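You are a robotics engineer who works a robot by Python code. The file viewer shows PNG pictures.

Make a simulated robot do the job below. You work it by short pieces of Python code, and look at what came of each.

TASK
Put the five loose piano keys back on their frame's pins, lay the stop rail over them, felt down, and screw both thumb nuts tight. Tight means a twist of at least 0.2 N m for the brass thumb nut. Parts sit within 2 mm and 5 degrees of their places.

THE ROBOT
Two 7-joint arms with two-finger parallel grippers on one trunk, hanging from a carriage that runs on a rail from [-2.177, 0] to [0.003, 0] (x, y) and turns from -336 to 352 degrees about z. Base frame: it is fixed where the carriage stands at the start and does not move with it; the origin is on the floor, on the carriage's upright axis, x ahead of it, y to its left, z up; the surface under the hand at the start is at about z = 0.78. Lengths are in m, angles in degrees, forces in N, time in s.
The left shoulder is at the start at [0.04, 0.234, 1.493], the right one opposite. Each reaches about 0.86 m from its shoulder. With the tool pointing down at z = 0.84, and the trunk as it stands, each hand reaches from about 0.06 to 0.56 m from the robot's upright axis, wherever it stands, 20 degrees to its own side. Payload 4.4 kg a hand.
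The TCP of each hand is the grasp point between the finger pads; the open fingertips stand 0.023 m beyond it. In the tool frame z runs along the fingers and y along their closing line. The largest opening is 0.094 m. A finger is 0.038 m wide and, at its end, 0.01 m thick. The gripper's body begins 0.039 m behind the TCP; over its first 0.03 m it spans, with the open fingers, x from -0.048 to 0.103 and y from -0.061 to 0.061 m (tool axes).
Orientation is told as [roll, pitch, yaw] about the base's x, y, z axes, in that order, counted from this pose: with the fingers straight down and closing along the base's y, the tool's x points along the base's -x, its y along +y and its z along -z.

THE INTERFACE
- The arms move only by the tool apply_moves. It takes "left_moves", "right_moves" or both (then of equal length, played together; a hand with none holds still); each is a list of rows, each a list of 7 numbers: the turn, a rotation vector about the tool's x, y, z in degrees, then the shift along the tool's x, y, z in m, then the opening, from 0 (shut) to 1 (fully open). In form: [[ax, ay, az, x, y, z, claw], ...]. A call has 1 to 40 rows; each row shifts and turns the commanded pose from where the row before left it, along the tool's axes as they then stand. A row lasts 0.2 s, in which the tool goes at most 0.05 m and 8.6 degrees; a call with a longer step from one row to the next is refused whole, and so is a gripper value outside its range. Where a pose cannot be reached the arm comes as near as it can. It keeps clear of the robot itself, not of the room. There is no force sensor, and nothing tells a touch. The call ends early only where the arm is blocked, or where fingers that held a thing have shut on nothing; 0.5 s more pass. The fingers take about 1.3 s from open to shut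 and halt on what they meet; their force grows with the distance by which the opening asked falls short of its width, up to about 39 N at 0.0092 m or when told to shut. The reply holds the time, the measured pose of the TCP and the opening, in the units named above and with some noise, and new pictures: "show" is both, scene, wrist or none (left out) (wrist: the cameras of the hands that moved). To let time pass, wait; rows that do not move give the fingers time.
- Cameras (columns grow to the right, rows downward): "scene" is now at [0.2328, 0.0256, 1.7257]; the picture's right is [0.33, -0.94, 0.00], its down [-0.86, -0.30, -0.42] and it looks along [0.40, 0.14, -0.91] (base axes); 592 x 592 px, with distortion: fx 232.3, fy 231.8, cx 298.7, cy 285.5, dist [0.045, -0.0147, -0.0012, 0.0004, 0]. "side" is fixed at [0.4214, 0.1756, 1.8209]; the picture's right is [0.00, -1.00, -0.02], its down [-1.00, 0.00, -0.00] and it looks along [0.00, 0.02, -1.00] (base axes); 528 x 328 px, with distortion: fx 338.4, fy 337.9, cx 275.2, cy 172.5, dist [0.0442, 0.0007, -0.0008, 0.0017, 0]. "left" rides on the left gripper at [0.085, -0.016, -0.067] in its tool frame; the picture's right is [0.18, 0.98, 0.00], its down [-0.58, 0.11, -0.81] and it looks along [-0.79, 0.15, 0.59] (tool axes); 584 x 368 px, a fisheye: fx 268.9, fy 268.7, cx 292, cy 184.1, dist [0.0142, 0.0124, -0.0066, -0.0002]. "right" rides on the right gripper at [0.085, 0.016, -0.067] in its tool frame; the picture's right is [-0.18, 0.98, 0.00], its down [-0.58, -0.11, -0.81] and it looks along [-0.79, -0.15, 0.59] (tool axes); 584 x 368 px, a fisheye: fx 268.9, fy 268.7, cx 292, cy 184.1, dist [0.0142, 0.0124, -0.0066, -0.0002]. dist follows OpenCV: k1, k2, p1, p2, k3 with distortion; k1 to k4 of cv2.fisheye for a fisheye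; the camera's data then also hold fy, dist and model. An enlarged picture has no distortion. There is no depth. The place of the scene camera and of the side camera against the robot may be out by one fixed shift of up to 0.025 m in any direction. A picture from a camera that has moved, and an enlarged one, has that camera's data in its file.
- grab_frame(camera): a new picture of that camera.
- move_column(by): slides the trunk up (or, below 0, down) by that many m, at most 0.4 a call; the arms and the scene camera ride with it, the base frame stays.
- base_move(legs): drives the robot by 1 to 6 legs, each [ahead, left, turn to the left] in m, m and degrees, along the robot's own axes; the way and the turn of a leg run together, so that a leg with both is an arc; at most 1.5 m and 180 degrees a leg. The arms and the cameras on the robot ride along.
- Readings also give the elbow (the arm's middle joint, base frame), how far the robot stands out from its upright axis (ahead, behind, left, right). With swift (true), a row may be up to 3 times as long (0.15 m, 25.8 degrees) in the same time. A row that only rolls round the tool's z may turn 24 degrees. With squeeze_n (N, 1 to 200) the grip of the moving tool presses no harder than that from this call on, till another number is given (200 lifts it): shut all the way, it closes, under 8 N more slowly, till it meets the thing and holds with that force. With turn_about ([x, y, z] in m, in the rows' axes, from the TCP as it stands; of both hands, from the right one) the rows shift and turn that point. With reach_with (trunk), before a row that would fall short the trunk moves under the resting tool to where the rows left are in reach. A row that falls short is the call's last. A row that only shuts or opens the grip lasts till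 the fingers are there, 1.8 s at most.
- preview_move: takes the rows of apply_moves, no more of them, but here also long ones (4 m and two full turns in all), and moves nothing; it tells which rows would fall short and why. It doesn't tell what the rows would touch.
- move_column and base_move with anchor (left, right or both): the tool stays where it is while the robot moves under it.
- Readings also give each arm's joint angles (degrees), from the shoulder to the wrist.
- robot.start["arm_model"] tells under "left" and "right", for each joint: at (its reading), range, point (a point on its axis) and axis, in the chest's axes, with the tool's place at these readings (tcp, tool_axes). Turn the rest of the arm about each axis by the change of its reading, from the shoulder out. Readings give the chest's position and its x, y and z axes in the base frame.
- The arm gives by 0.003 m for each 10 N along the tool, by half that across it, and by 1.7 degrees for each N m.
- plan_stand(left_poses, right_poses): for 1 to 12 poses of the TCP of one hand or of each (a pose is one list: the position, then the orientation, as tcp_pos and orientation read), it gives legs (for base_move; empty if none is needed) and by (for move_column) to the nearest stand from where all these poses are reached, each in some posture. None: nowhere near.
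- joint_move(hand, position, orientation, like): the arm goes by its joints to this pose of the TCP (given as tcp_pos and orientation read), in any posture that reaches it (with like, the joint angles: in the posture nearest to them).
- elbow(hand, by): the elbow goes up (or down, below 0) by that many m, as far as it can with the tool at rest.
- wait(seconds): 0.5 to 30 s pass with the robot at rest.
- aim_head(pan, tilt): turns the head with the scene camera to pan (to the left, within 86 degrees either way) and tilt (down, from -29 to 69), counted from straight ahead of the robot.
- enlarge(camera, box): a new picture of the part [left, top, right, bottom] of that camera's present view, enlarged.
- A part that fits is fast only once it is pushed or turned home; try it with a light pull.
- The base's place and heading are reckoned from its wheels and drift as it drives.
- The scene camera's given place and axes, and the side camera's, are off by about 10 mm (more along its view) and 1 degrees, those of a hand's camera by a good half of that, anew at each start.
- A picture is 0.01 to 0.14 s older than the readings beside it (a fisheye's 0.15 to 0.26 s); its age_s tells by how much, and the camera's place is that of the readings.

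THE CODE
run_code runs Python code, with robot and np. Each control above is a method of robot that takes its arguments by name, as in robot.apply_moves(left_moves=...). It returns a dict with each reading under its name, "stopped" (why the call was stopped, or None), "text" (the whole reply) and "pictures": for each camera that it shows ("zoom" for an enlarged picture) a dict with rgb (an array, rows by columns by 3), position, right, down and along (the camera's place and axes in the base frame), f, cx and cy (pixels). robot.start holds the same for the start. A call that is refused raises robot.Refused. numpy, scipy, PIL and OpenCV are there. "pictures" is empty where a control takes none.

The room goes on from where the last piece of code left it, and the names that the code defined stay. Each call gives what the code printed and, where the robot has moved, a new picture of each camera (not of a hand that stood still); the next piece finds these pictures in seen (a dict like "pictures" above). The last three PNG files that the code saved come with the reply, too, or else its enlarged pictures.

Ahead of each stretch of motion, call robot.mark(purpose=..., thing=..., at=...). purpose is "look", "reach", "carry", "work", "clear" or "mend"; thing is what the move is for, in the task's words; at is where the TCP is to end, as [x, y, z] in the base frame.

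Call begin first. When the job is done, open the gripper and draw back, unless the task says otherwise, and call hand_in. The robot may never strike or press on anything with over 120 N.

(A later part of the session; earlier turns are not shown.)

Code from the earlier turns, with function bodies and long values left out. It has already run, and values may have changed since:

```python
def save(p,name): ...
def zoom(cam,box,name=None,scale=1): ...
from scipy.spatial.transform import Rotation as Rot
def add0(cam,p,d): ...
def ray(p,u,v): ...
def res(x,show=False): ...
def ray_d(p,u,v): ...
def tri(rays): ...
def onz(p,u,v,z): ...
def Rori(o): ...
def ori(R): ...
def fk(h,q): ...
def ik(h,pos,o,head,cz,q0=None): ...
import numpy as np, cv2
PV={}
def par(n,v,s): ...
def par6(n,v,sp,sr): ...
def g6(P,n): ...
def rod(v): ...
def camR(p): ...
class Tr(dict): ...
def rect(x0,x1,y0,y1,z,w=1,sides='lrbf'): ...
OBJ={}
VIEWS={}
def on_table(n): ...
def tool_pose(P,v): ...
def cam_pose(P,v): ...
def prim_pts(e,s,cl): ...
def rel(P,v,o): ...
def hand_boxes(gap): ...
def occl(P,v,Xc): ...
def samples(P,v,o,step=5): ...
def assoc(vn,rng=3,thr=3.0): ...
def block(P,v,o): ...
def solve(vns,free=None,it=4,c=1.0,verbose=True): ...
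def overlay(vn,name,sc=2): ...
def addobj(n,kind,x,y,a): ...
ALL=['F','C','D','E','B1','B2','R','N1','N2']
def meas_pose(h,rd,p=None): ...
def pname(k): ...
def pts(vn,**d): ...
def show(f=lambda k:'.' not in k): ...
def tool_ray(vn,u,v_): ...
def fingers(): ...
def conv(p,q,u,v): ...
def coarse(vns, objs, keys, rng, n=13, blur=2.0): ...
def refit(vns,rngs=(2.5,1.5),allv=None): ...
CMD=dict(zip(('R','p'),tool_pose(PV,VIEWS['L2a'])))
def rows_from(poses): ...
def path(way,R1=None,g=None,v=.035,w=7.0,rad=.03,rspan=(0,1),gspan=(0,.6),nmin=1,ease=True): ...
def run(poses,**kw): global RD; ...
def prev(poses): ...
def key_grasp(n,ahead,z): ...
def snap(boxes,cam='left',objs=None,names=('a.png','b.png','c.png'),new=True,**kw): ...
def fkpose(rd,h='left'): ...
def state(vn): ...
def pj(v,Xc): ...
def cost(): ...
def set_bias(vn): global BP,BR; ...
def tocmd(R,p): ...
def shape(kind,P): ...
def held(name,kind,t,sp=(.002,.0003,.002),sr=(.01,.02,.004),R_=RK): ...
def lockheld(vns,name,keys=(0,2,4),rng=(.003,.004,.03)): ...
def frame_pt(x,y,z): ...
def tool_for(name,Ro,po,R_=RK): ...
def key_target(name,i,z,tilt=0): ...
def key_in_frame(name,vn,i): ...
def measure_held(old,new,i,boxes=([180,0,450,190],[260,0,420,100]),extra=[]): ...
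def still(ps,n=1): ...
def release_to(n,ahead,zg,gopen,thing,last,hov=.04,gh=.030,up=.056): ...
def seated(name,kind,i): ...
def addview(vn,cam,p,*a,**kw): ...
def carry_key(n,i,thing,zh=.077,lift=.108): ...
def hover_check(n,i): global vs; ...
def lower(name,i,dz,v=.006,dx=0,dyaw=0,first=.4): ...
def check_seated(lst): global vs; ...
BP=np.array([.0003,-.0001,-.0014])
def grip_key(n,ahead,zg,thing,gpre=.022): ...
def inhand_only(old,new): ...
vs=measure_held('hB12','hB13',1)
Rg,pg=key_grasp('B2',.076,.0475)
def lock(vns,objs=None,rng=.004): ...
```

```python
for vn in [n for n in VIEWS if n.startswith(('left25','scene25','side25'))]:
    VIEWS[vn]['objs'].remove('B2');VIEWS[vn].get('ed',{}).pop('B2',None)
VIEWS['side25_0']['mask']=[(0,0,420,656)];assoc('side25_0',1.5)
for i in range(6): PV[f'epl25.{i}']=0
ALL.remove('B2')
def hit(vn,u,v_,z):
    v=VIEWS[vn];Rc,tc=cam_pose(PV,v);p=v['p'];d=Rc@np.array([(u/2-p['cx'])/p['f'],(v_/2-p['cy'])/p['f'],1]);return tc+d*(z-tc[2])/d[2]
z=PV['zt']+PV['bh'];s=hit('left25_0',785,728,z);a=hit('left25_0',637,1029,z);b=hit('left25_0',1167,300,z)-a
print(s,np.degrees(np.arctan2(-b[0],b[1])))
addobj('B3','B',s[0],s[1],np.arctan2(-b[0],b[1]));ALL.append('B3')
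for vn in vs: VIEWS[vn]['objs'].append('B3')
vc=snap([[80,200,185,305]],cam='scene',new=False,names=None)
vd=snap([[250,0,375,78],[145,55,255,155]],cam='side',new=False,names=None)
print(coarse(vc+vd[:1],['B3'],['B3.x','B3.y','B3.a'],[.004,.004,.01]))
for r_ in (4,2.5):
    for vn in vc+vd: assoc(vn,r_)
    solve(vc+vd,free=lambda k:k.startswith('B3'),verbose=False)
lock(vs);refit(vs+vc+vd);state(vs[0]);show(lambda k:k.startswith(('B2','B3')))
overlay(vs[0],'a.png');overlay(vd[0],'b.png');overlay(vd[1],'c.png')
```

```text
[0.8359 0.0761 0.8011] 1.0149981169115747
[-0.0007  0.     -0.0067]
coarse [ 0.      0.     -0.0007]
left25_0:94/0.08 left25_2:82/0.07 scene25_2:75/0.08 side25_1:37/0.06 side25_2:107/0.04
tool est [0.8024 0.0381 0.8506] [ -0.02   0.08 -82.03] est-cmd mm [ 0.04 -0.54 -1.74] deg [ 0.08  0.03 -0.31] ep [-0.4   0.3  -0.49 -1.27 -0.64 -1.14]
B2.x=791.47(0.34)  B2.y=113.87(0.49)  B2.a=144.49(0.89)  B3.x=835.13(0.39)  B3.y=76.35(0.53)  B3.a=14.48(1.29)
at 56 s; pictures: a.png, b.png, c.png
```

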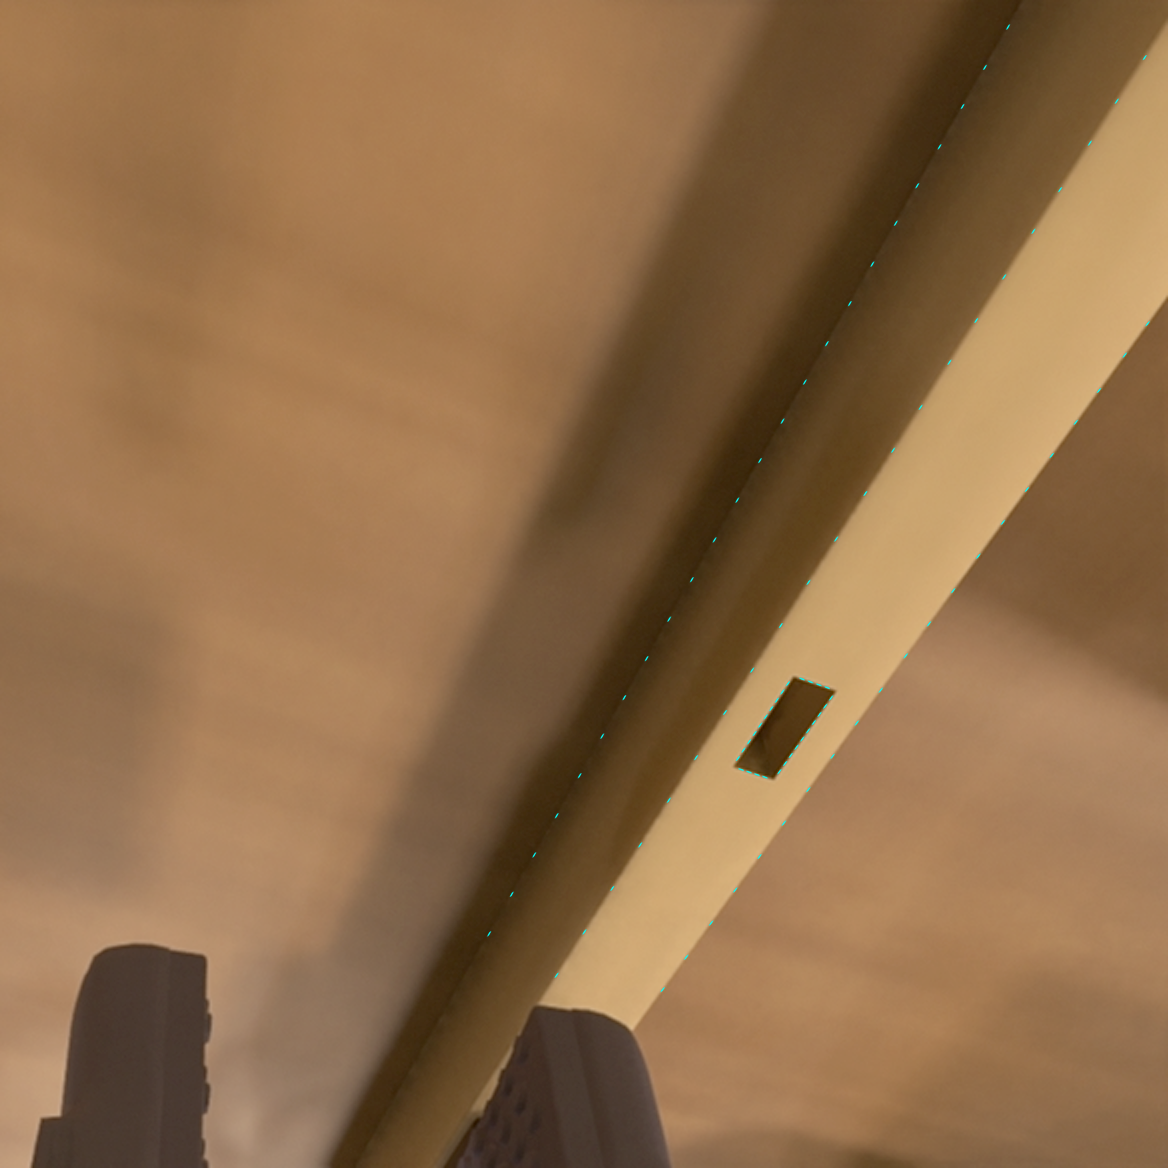

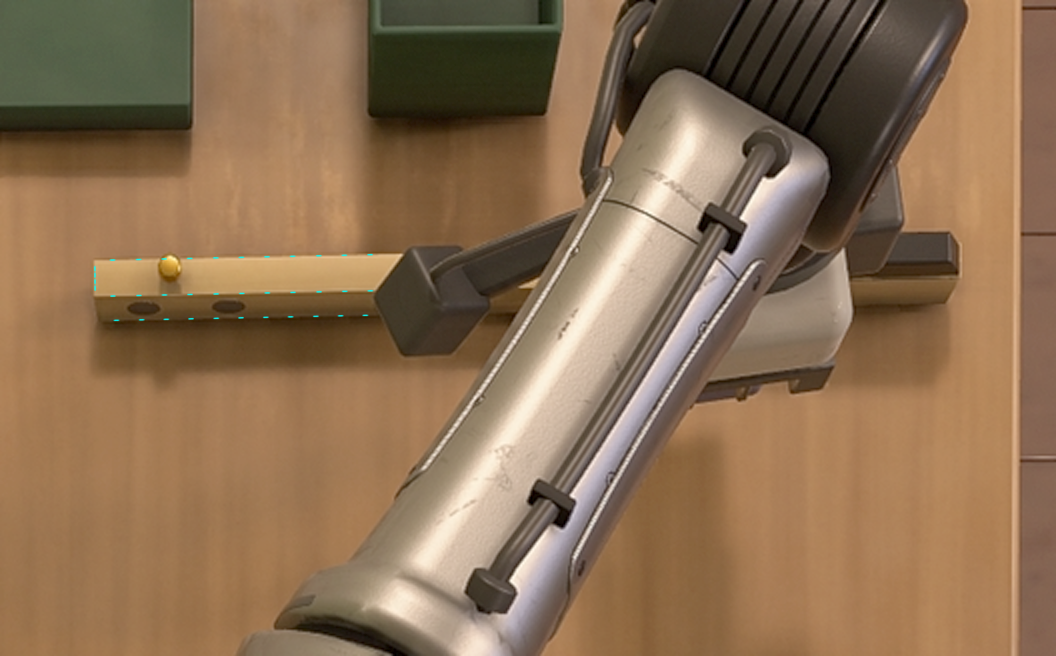

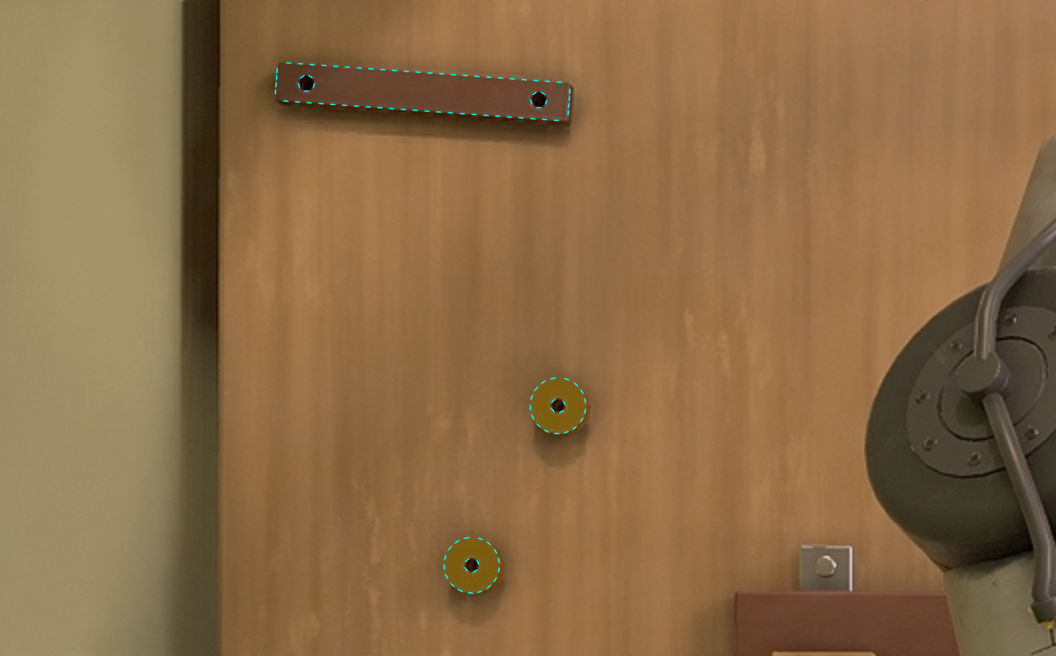

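```python
Rg,pg=key_grasp('B3',.076,.0475);print(pg)
prev([(Rg,pg+[0,0,.024],.3),(Rg,pg,.3)])
poses=[[*pg,0,0,-89],[0.442,0.063,0.935,0,0,-90],[0.442,0.063,0.905,0,0,-90],[0.731,0.456,0.805,0,0,-94],[0.733,0.476,0.805,0,0,86],[0.428,0.099,0.905,0,0,0],[0.448,0.099,0.905,0,0,0],[0.374,0.099,0.90,0,0,0]]
for cz in (1.293,1.263,1.243,1.223):
    print(cz)
    for p in poses:
        q,e,el=ik('left',p[:3],p[3:],-51.4,cz,q0=RD['left_joint angles'])
        print('  ',np.round(p,3),np.round(q),round(e,2),np.round(el,2))
```

```text
[0.8362 0.0004 0.8269]
left hand would fall short: row 2 (row 2: the arm is stretched; short by 0.011 m and 0.0 degrees; the last pose is in reach with the trunk moved by -0.05 m; with reach_with the robot looks for a place from which the rows are in reach)
1.293
   [  0.836   0.      0.827   0.      0.    -89.   ] [ 53.  39. -31.  10.  52. -67. -74.] 3.93 [0.54 0.05 1.13]
   [  0.442   0.063   0.935   0.      0.    -90.   ] [-27.  90. -20. 139.  52. -62.  20.] 0.0 [0.51 0.33 1.27]
   [  0.442   0.063   0.905   0.      0.    -90.   ] [-31.  79. -14. 135.  49. -68.  13.] 0.0 [0.48 0.35 1.21]
   [  0.731   0.456   0.805   0.      0.    -94.   ] [   0.   63.  -13.   10.   98.  -61. -121.] 1.34 [0.49 0.3  1.12]
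   [ 0.733  0.476  0.805  0.     0.    86.   ] [  3.  58.  62.  10.  22. -67.  54.] 11.57 [0.48 0.3  1.12]
   [0.428 0.099 0.905 0.    0.    0.   ] [-42.  41.  17. 137.  41. -94.  71.] 0.0 [0.3  0.4  1.07]
   [0.448 0.099 0.905 0.    0.    0.   ] [-40.  41.  18. 135.  43. -95.  68.] 0.0 [0.31 0.39 1.06]
   [0.374 0.099 0.9   0.    0.    0.   ] [-48.  45.   8. 143.  35. -89.  82.] 0.0 [0.31 0.42 1.1 ]
1.263
   [  0.836   0.      0.827   0.      0.    -89.   ] [ 46.  43. -24.  28.  49. -76. -67.] 0.01 [0.54 0.1  1.09]
   [  0.442   0.063   0.935   0.      0.    -90.   ] [-25.  99. -21. 142.  55. -56.  25.] 0.0 [0.53 0.31 1.29]
   [  0.442   0.063   0.905   0.      0.    -90.   ] [-27.  90. -20. 139.  52. -62.  20.] 0.0 [0.51 0.33 1.24]
   [  0.731   0.456   0.805   0.      0.    -94.   ] [ -23.   66.   10.   31.   91.  -63. -108.] 0.0 [0.46 0.35 1.11]
   [ 0.733  0.476  0.805  0.     0.    86.   ] [  1.  59.  62.  14.  24. -72.  55.] 0.02 [0.48 0.31 1.1 ]
   [0.428 0.099 0.905 0.    0.    0.   ] [-48.  52.  19. 141.  48. -89.  81.] 0.0 [0.35 0.42 1.09]
   [0.448 0.099 0.905 0.    0.    0.   ] [-46.  53.  20. 138.  50. -89.  78.] 0.0 [0.36 0.41 1.09]
   [0.374 0.099 0.9   0.    0.    0.   ] [ -34.   10.   26.  144.   25. -115.   45.] 17.52 [0.16 0.3  0.94]
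1.243
   [  0.836   0.      0.827   0.      0.    -89.   ] [ 44.  46. -24.  35.  50. -80. -63.] 0.0 [0.54 0.12 1.07]
   [  0.442   0.063   0.935   0.      0.    -90.   ] [-50.  74.  21. 144.  59. -82.   8.] 0.0 [0.46 0.38 1.16]
   [  0.442   0.063   0.905   0.      0.    -90.   ] [-33.  98. -15. 141.  53. -56.  25.] 0.0 [0.53 0.31 1.27]
   [  0.731   0.456   0.805   0.      0.    -94.   ] [ -29.   63.   26.   38.   79.  -68. -105.] 0.0 [0.44 0.37 1.09]
   [ 0.733  0.476  0.805  0.     0.    86.   ] [ -4.  55.  65.  28.  25. -80.  58.] 0.0 [0.46 0.32 1.05]
   [0.428 0.099 0.905 0.    0.    0.   ] [-49.  54.  22. 144.  51. -91.  82.] 0.0 [0.36 0.42 1.08]
   [0.448 0.099 0.905 0.    0.    0.   ] [-48.  54.  24. 141.  53. -91.  80.] 0.0 [0.36 0.41 1.08]
   [0.374 0.099 0.9   0.    0.    0.   ] [ -34.   18.   25.  144.   32. -115.   53.] 31.48 [0.2  0.33 0.94]
1.223
   [  0.836   0.      0.827   0.      0.    -89.   ] [ 42.  47. -21.  40.  49. -83. -62.] 0.0 [0.54 0.13 1.05]
   [  0.442   0.063   0.935   0.      0.    -90.   ] [ -8. 103. -32. 144.  63. -57.  21.] 8.14 [0.52 0.32 1.28]
   [  0.442   0.063   0.905   0.      0.    -90.   ] [-48.  73.  18. 143.  58. -81.   8.] 0.0 [0.46 0.38 1.14]
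   [  0.731   0.456   0.805   0.      0.    -94.   ] [ -28.   59.   42.   43.   64.  -77. -105.] 0.0 [0.43 0.37 1.06]
   [ 0.733  0.476  0.805  0.     0.    86.   ] [ -7.  54.  67.  35.  25. -85.  60.] 0.0 [0.45 0.32 1.02]
   [0.428 0.099 0.905 0.    0.    0.   ] [ -33.   31.   28.  144.   46. -115.   63.] 8.79 [0.28 0.36 0.95]
   [0.448 0.099 0.905 0.    0.    0.   ] [-48.  54.  28. 143.  56. -93.  80.] 0.0 [0.37 0.42 1.07]
   [0.374 0.099 0.9   0.    0.    0.   ] [ -34.   24.   25.  144.   39. -115.   59.] 44.47 [0.23 0.35 0.93]
at 56 s; pictures: scene, side
```

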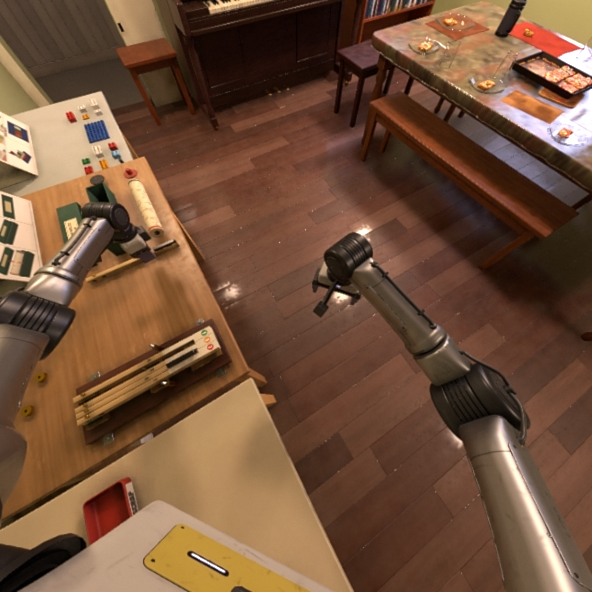

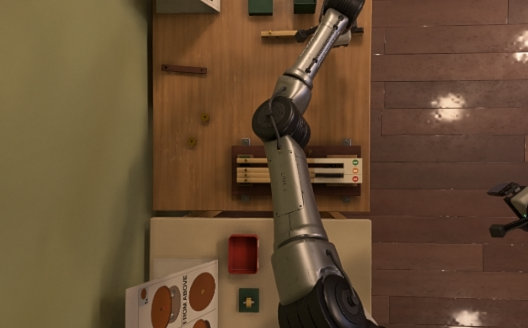

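```python
BP=np.array([.0002,-.0005,-.0016]);BR=rod([0,0,np.radians(-.1)])
Rc_,pc_=tocmd(Rg,pg)
robot.mark(purpose='reach',thing='black piano key',at=list(map(float,pg)))
run(still(path([pc_+[0,0,.032]],Rc_,v=.02)))
vs=snap([[240,0,450,130],[400,20,560,180]],names=None);lock(vs);state(vs[0]);overlay(vs[0],'a.png')
for vn in vs: VIEWS.pop(vn)
```

```text
n 5 t 57.2 stopped None | cmd [0.836  0.0009 0.8605] [  0.     0.   -89.07] | read [0.8362, -0.0016, 0.8605] [-0.2, 0.0, -89.3] gap 0.0285 
  q [45.8, 43.1, -23.5, 27.6, 48.1, -76.7, -66.9] elbow [0.5389, 0.0949, 1.1166] chest [-0.0001, 0.0, 1.2932]
coarse [ 0.0007  0.     -0.0027]
tool est [ 0.8365 -0.0007  0.8588] [ -0.04   0.01 -89.2 ] est-cmd mm [ 0.48 -1.6  -1.74] deg [ 0.01  0.04 -0.13] ep [ 0.34  0.16 -1.21 -0.35 -4.08  1.5 ]
at 57 s; pictures: scene, left, side, a.png
```

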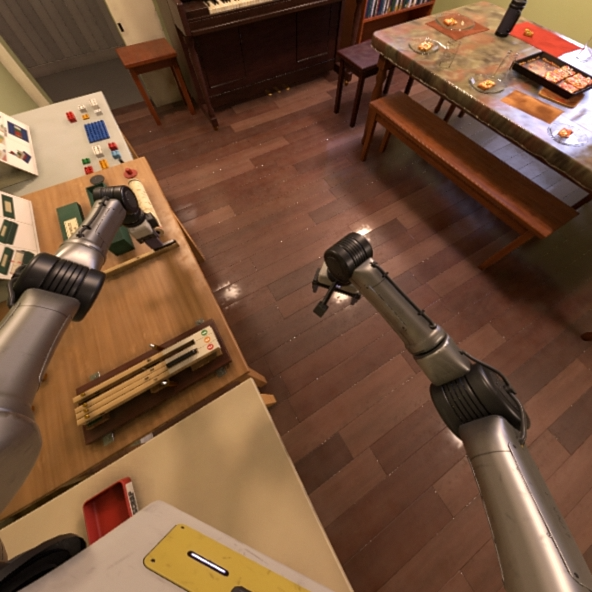

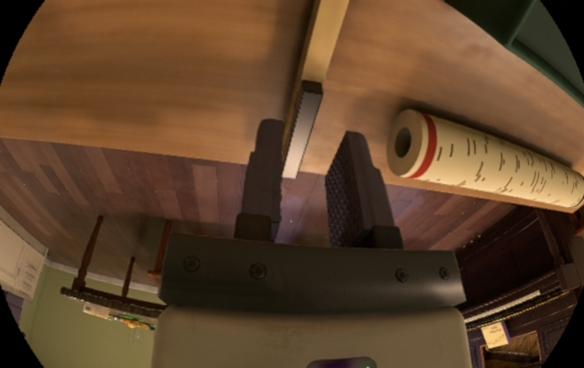

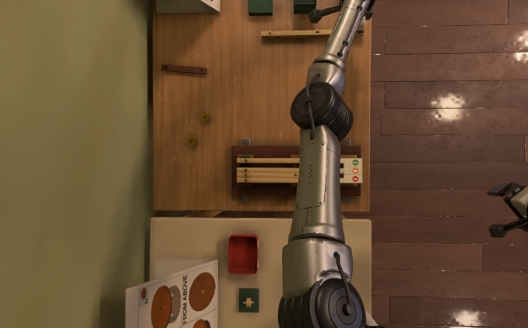

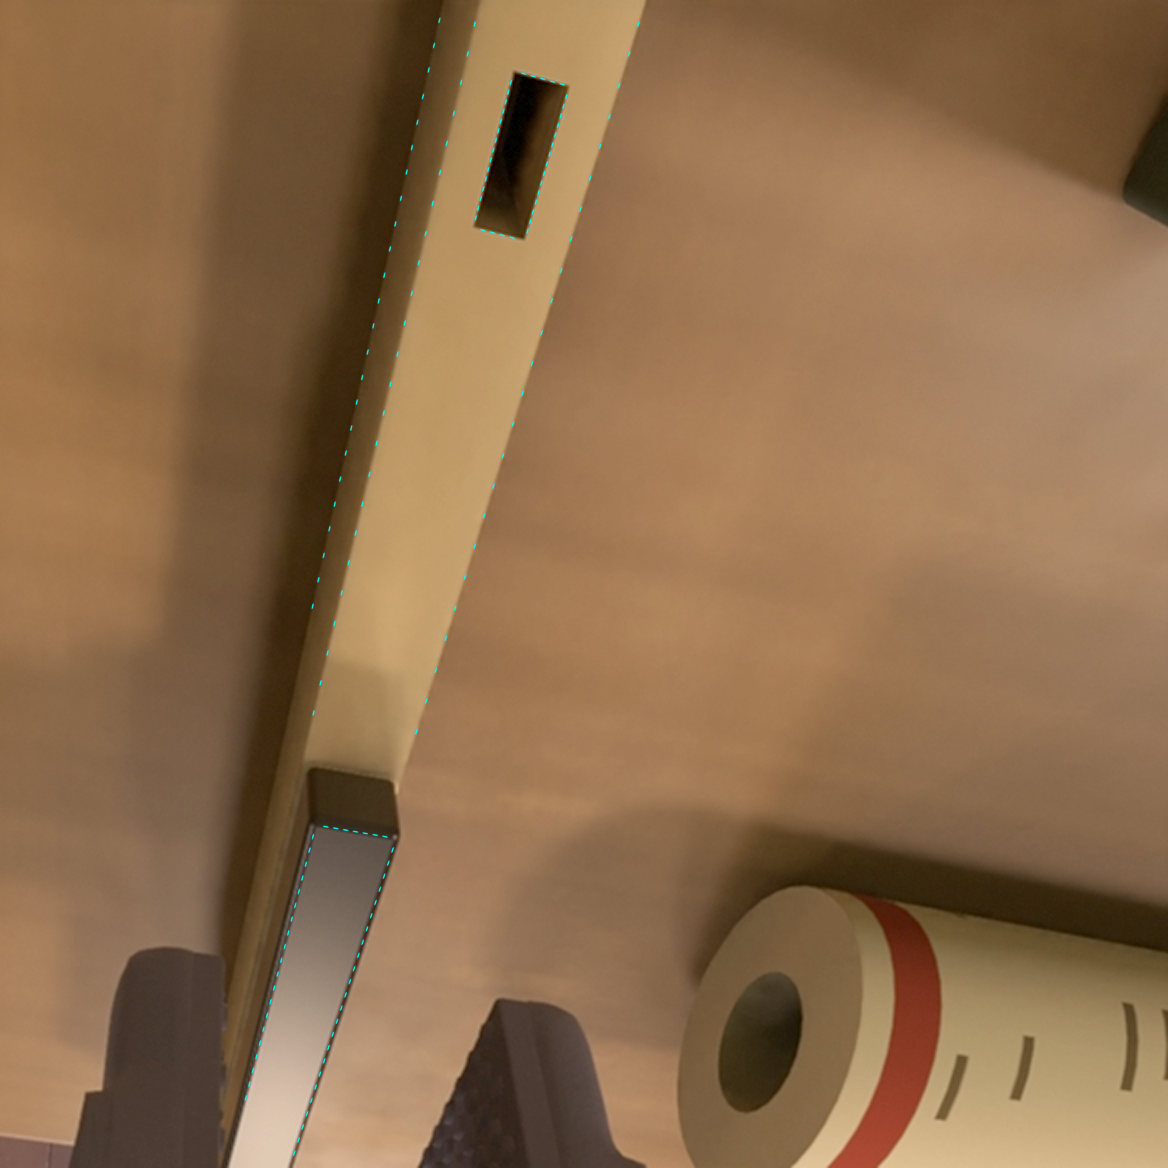

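```python
def column(by,**kw):
    global RD
    z0=RD['chest position'][2];RD=robot.move_column(by=by,**kw)
    if 'anchor' not in kw: CMD['p']=CMD['p']+[0,0,RD['chest position'][2]-z0]
    print('t',RD['time_s'],RD['stopped'],'cmd',CMD['p'],'read',RD['left_tcp_pos'],RD['left_orientation'],RD['left_finger_gap'],RD['chest position'],RD['left_joint angles'])
column(-.032)
vs=snap([[240,0,450,130],[400,20,560,180]],names=None);lock(vs);set_bias(vs[0]);overlay(vs[0],'a.png')
print('to go mm',(pg-CMD['p']-BP)*1e3)
```

```text
t 58.2 None cmd [0.836  0.0009 0.8282] read [0.8362, -0.0013, 0.8289] [-0.2, 0.0, -89.2] 0.0285 [0.0002, 0.0014, 1.2609] [45.8, 43.2, -23.4, 27.9, 48.1, -76.8, -66.8]
coarse [-0.0007  0.0007 -0.0027]
tool est [ 0.836  -0.0008  0.8275] [  0.02   0.09 -89.14] est-cmd mm [ 0.01 -1.61 -0.72] deg [ 0.09 -0.02 -0.07] ep [-1.1   0.73 -1.39  2.26 -3.3   0.62]
to go mm [ 0.1914  1.1058 -0.5774]
at 58 s; pictures: scene, right, left, side, a.png
```

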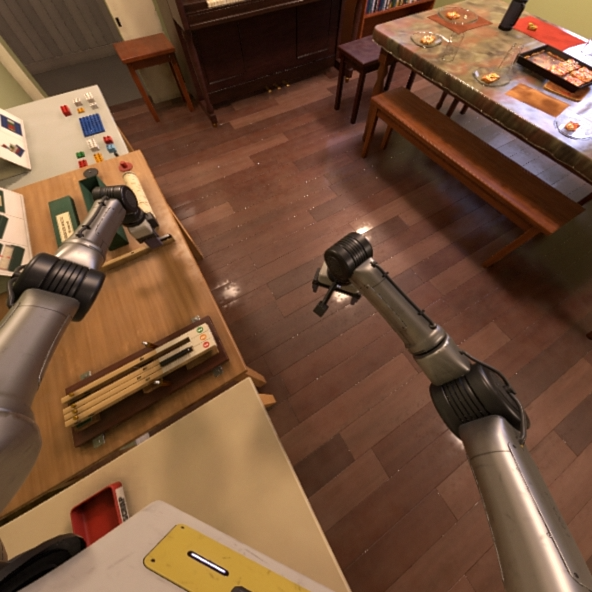

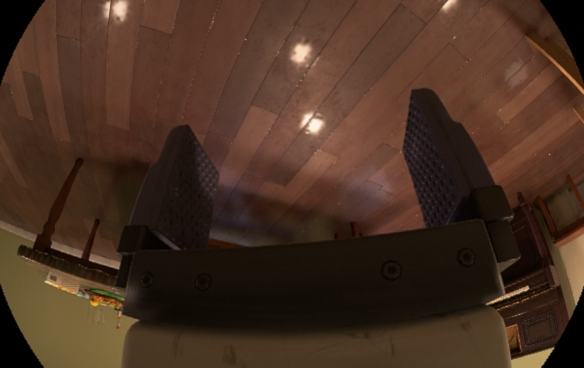

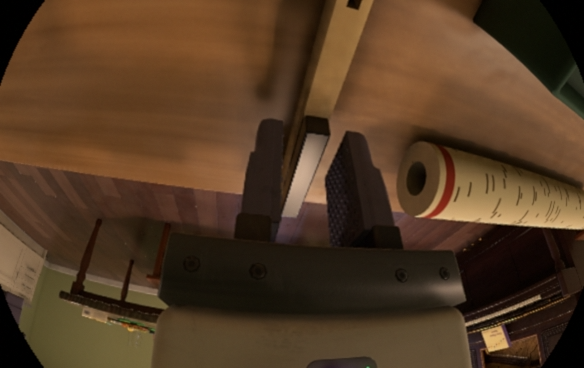

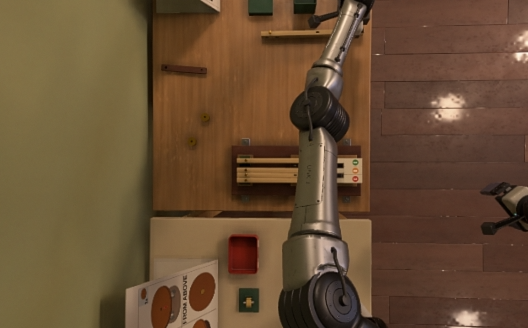

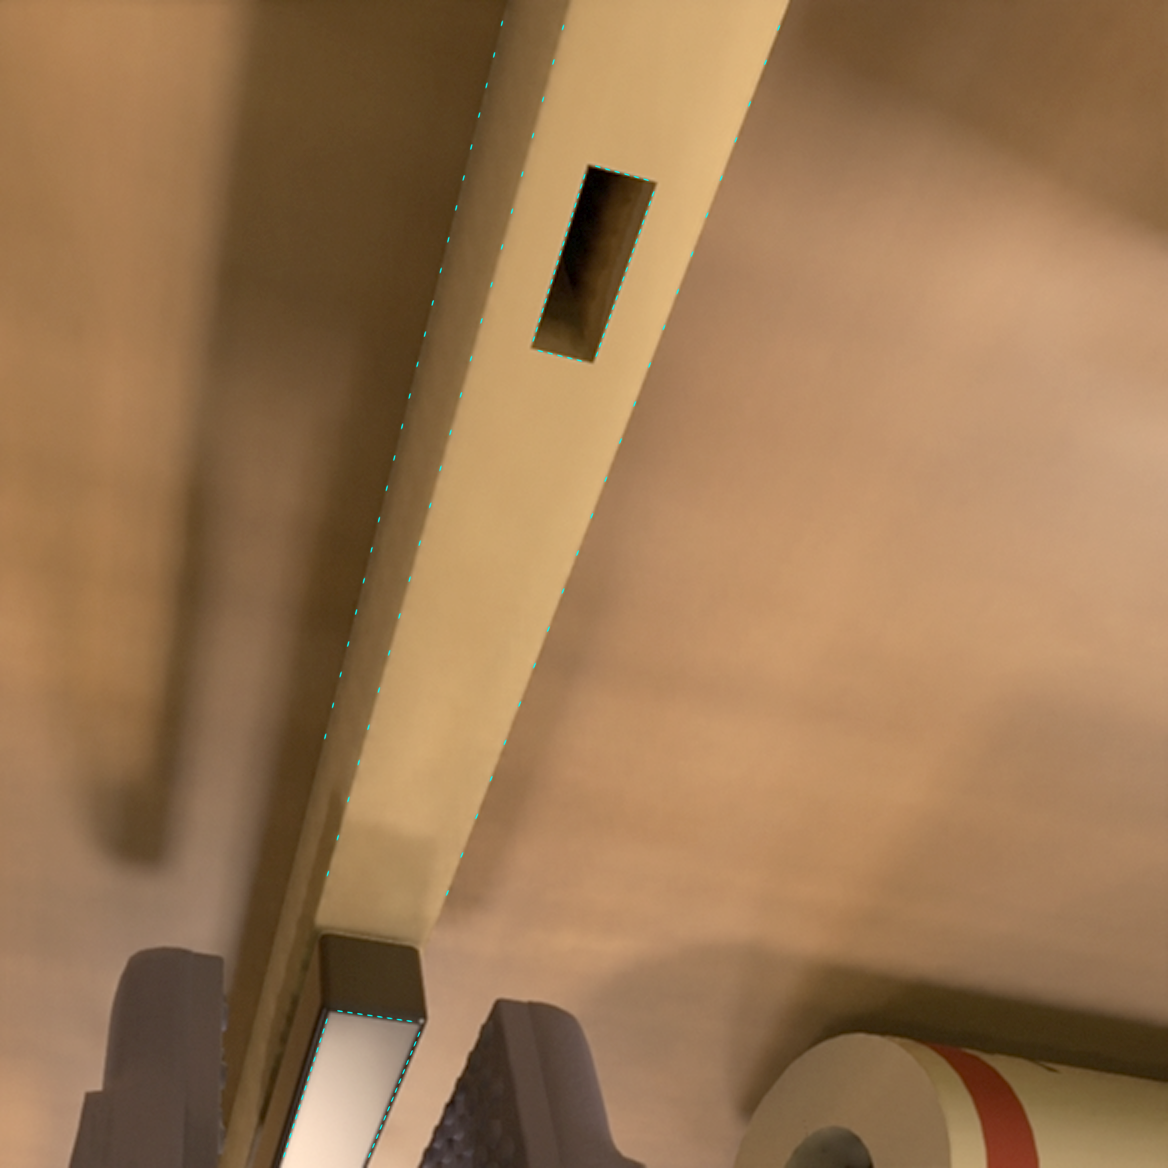

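```python
for vn in vs: VIEWS.pop(vn)
run([(CMD['R'],CMD['p'],0.0)])
ALL.remove('B3');held('hB30','B',[.077,0,.048])
vs=snap([[240,0,450,130],[400,20,560,180]],objs=ALL+['hB30'],names=None);lockheld(vs,'hB30');print(g6(PV,'hB30')*1e3);overlay(vs[0],'a.png')
for vn in vs: VIEWS.pop(vn)
Rh,ph=key_target('hB30',3,.079);top=CMD['p'][2]+.108
prev(path([[*CMD['p'][:2],top],[*ph[:2],top],ph],Rh,v=.030,rad=.028,rspan=(.2,.8)))
```

```text
n 1 t 58.9 stopped None | cmd [0.836  0.0009 0.8282] [  0.     0.   -89.07] | read [0.835, -0.0012, 0.8278] [-0.2, 0.0, -89.2] gap 0.0103 
  q [45.6, 43.3, -23.4, 28.1, 48.1, -76.8, -66.6] elbow [0.5373, 0.097, 1.0831] chest [-0.0001, 0.0016, 1.2609]
coarse held [ 0.0005  0.     -0.005 ]
[77.5508 -0.095  47.7377  3.6067 -3.4078  0.9583]
every row is in reach
at 59 s; pictures: scene, left, side, a.png
```

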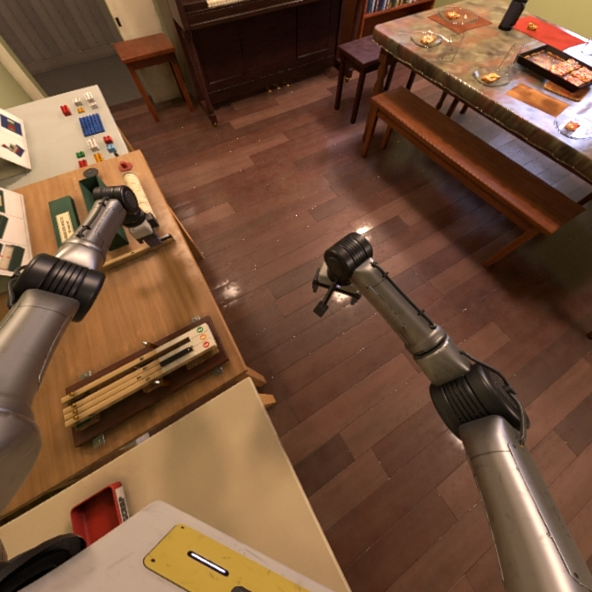

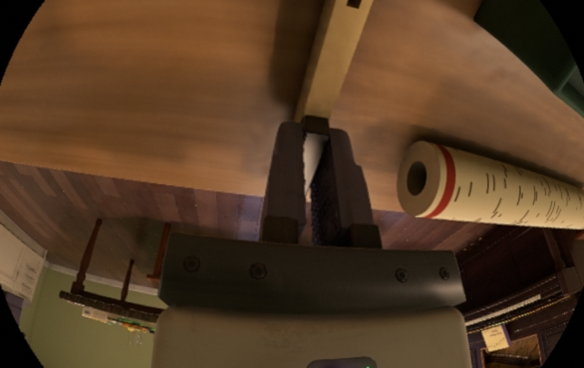

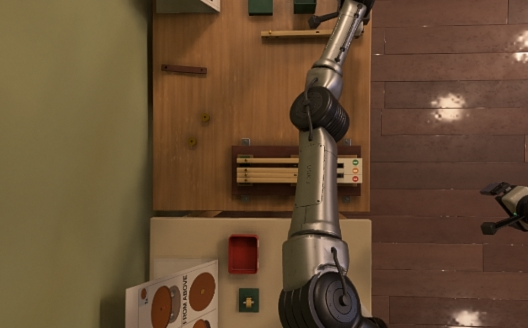

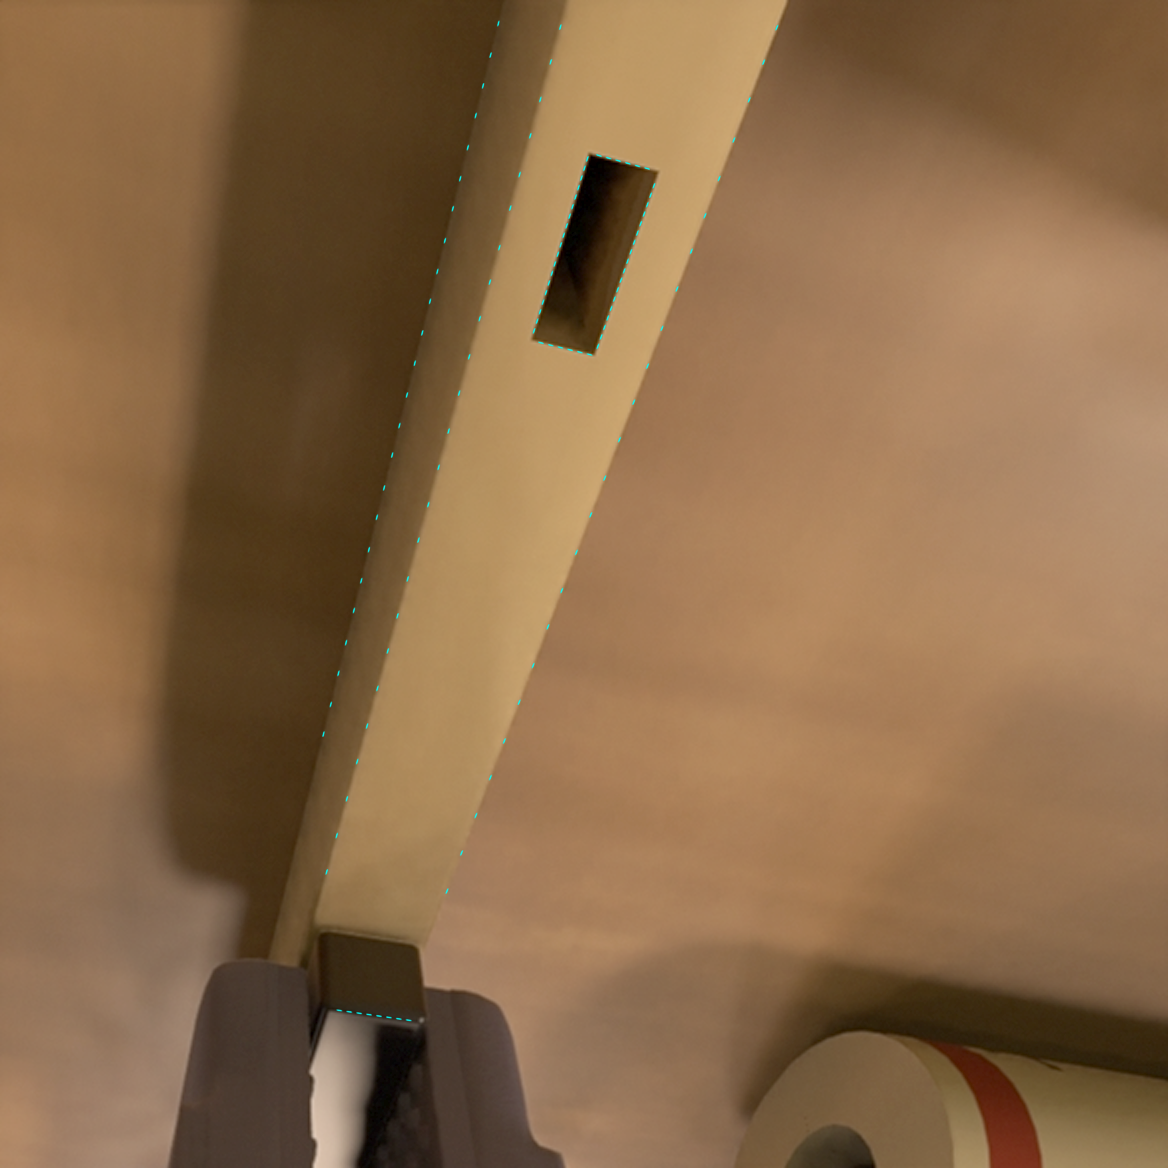

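```python
PV['hB30.3']=.007;PV['hB30.4']=-.005
Rh,ph=key_target('hB30',3,.079);ph=ph+[-.0004,.0007,0];Rh=rod([0,0,.0025])@Rh;top=CMD['p'][2]+.108
way=[CMD['p']+[0,0,.05],[.60,.05,top],[*ph[:2],top],ph]
zb=[p[2]-.048-PV['zt'] for R,p,g in path(way,Rh,v=.002,rad=.028) if abs(p[0]-PV['F.x']-.054)<.014];print(min(zb));assert min(zb)>.1
robot.mark(purpose='carry',thing='black piano key',at=list(map(float,key_target('hB30',3,PV['zw'])[1])))
run(still(path(way,Rh,v=.030,rad=.028,rspan=(.15,.8))))
vs=measure_held('hB30','hB31',3)
```

```text
0.10877546047782194
n 19 t 63.3 stopped None | cmd [0.4419 0.0637 0.9058] [  0.4    0.29 -89.8 ] | read [0.4429, 0.0636, 0.9058] [0.4, 0.2, -89.7] gap 0.0103 
  q [-36.5, 56.9, 9.4, 138.9, 49.0, -91.1, -3.3] elbow [0.3966, 0.3879, 1.08] chest [0.0003, 0.0008, 1.2613]
coarse held [0.    0.    0.005]
coarse [ 0.     0.    -0.002]
left29_0:771/0.19 left29_1:531/0.21
tool est [0.4429 0.0639 0.9051] [  0.26  -0.12 -89.78] est-cmd mm [ 1.03  0.12 -0.68] deg [-0.41  0.14  0.02] ep [ 0.01  0.21 -1.3  -5.45  3.89 -1.87]
key: hole-pin mm [ 0.31  0.35 37.41] front [ 0.65  0.35 38.03] pitch,roll,yaw deg [-0.32  0.16  0.18] in hand [77.43 -0.08 48.05  7.35 -3.43  0.69]
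at 63 s; pictures: scene, left, side, a.png
```

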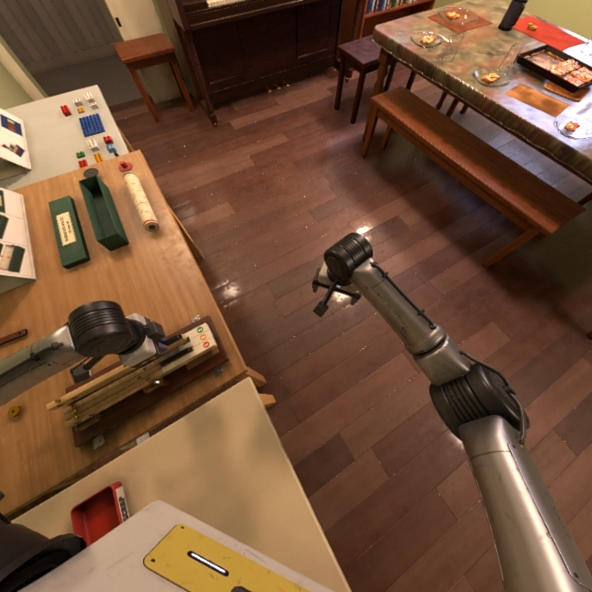

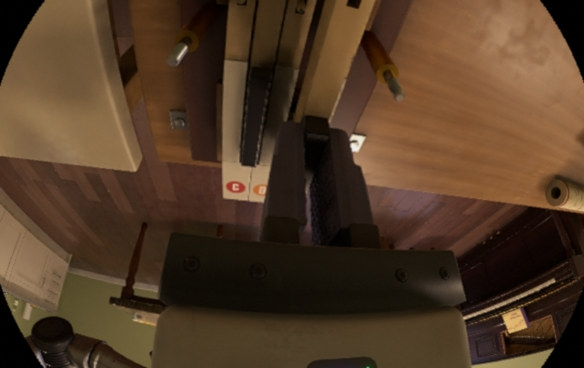

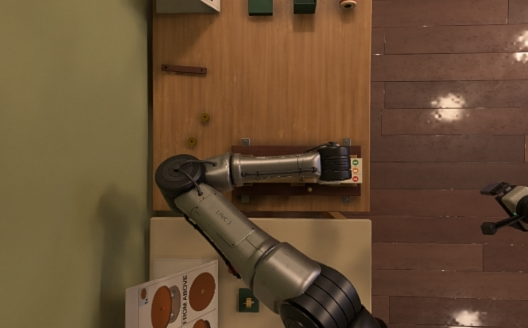

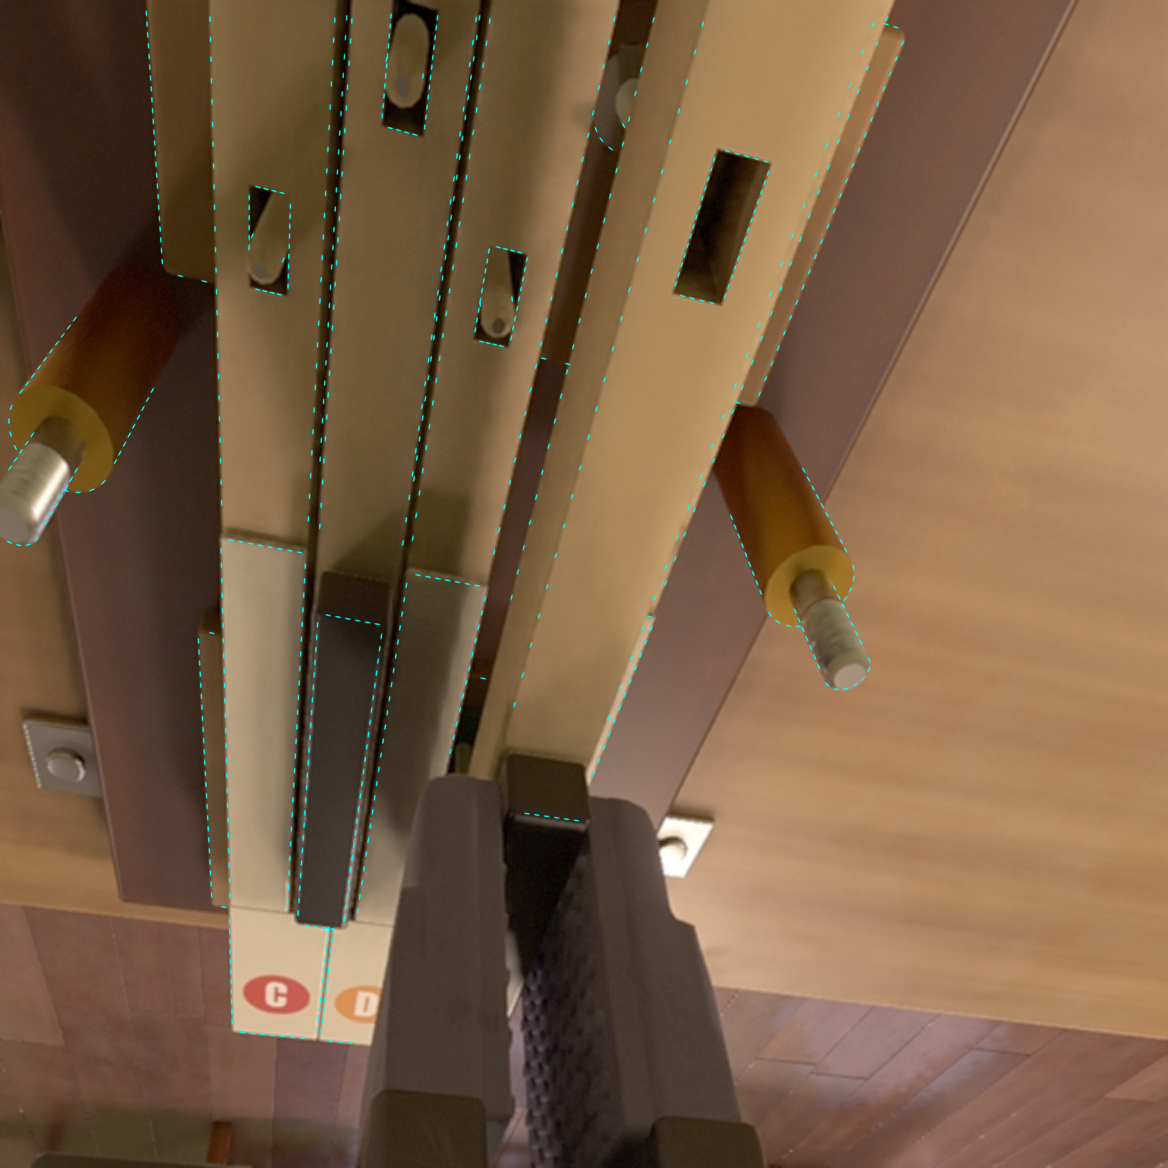

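```python
BR=rod([0,0,0]);BP=np.array([.0008,-.0004,0.]);PV['hB31.4']=-.005
lower('hB31',3,.0265,first=.4)
vs=measure_held('hB31','hB32',3)
def kerr(name,vn,i):
    v=VIEWS[vn];Ro,po=OBJ[name][1](PV,v);Rf,pf=OBJ['F'][1](PV,v);R=Rf.T@Ro;t=Rf.T@(po-pf)
    return t-[(i-2)*PV['pit'],PV['yb'] if i%2 else 0,PV['zw']],np.degrees(Rot.from_matrix(R).as_rotvec())
e,a=kerr('hB32',vs[0],3)
if abs(e[0])<.0007 and abs(e[1])<.001 and abs(a[2])<.25:
    BR=rod([0,0,Rot.from_matrix(BR).as_rotvec()[2]]);BP[1]-=.0005;BP[2]=-.0005
    lower('hB31',3,.0012,first=.3)
    vs=measure_held('hB32','hB33',3)
```

```text
n 4 t 64.3 stopped None | cmd [0.4415 0.0636 0.8936] [  0.42   0.29 -89.96] | read [0.4413, 0.0642, 0.8925] [0.5, 0.2, -89.8] gap 0.0103 
  q [-36.0, 56.3, 7.2, 137.5, 47.2, -89.8, -3.9] elbow [0.3933, 0.3842, 1.0766] chest [0.0003, 0.0008, 1.2613]
coarse held [0. 0. 0.]
coarse [ 0.0013 -0.0007 -0.0007]
left30_0:768/0.14 left30_1:528/0.15
tool est [0.4425 0.0636 0.8935] [  0.44   0.22 -89.82] est-cmd mm [ 1.03  0.06 -0.09] deg [-0.07 -0.01  0.14] ep [ 1.06 -0.48  0.04  0.09  1.24 -0.79]
key: hole-pin mm [ 0.09  0.39 26.35] front [ 0.35  0.39 26.33] pitch,roll,yaw deg [ 0.01 -0.04  0.13] in hand [77.44 -0.08 48.    6.94 -3.58  0.84]
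n 7 t 65.8 stopped None | cmd [0.4412 0.0637 0.869 ] [  0.42   0.19 -90.1 ] | read [0.4424, 0.0627, 0.8682] [0.5, 0.0, -90.3] gap 0.0103 
  q [-35.0, 55.0, 3.5, 134.5, 44.4, -87.1, -5.5] elbow [0.3897, 0.3845, 1.0683] chest [0.0003, 0.0008, 1.2613]
coarse held [0. 0. 0.]
coarse [0.     0.     0.0007]
left31_0:785/0.17 left31_1:535/0.23
tool est [0.4421 0.0631 0.8699] [  0.34  -0.02 -90.28] est-cmd mm [ 0.87 -0.58  0.89] deg [-0.21  0.08 -0.18] ep [ 0.02  0.1   0.92 -1.28  3.35 -1.1 ]
key: hole-pin mm [ 0.26 -0.29  2.49] front [-0.36 -0.29  2.93] pitch,roll,yaw deg [-0.23 -0.2  -0.32] in hand [77.46 -0.02 47.89  2.39 -3.56  0.66]
at 66 s; pictures: scene, left, side, a.png
```

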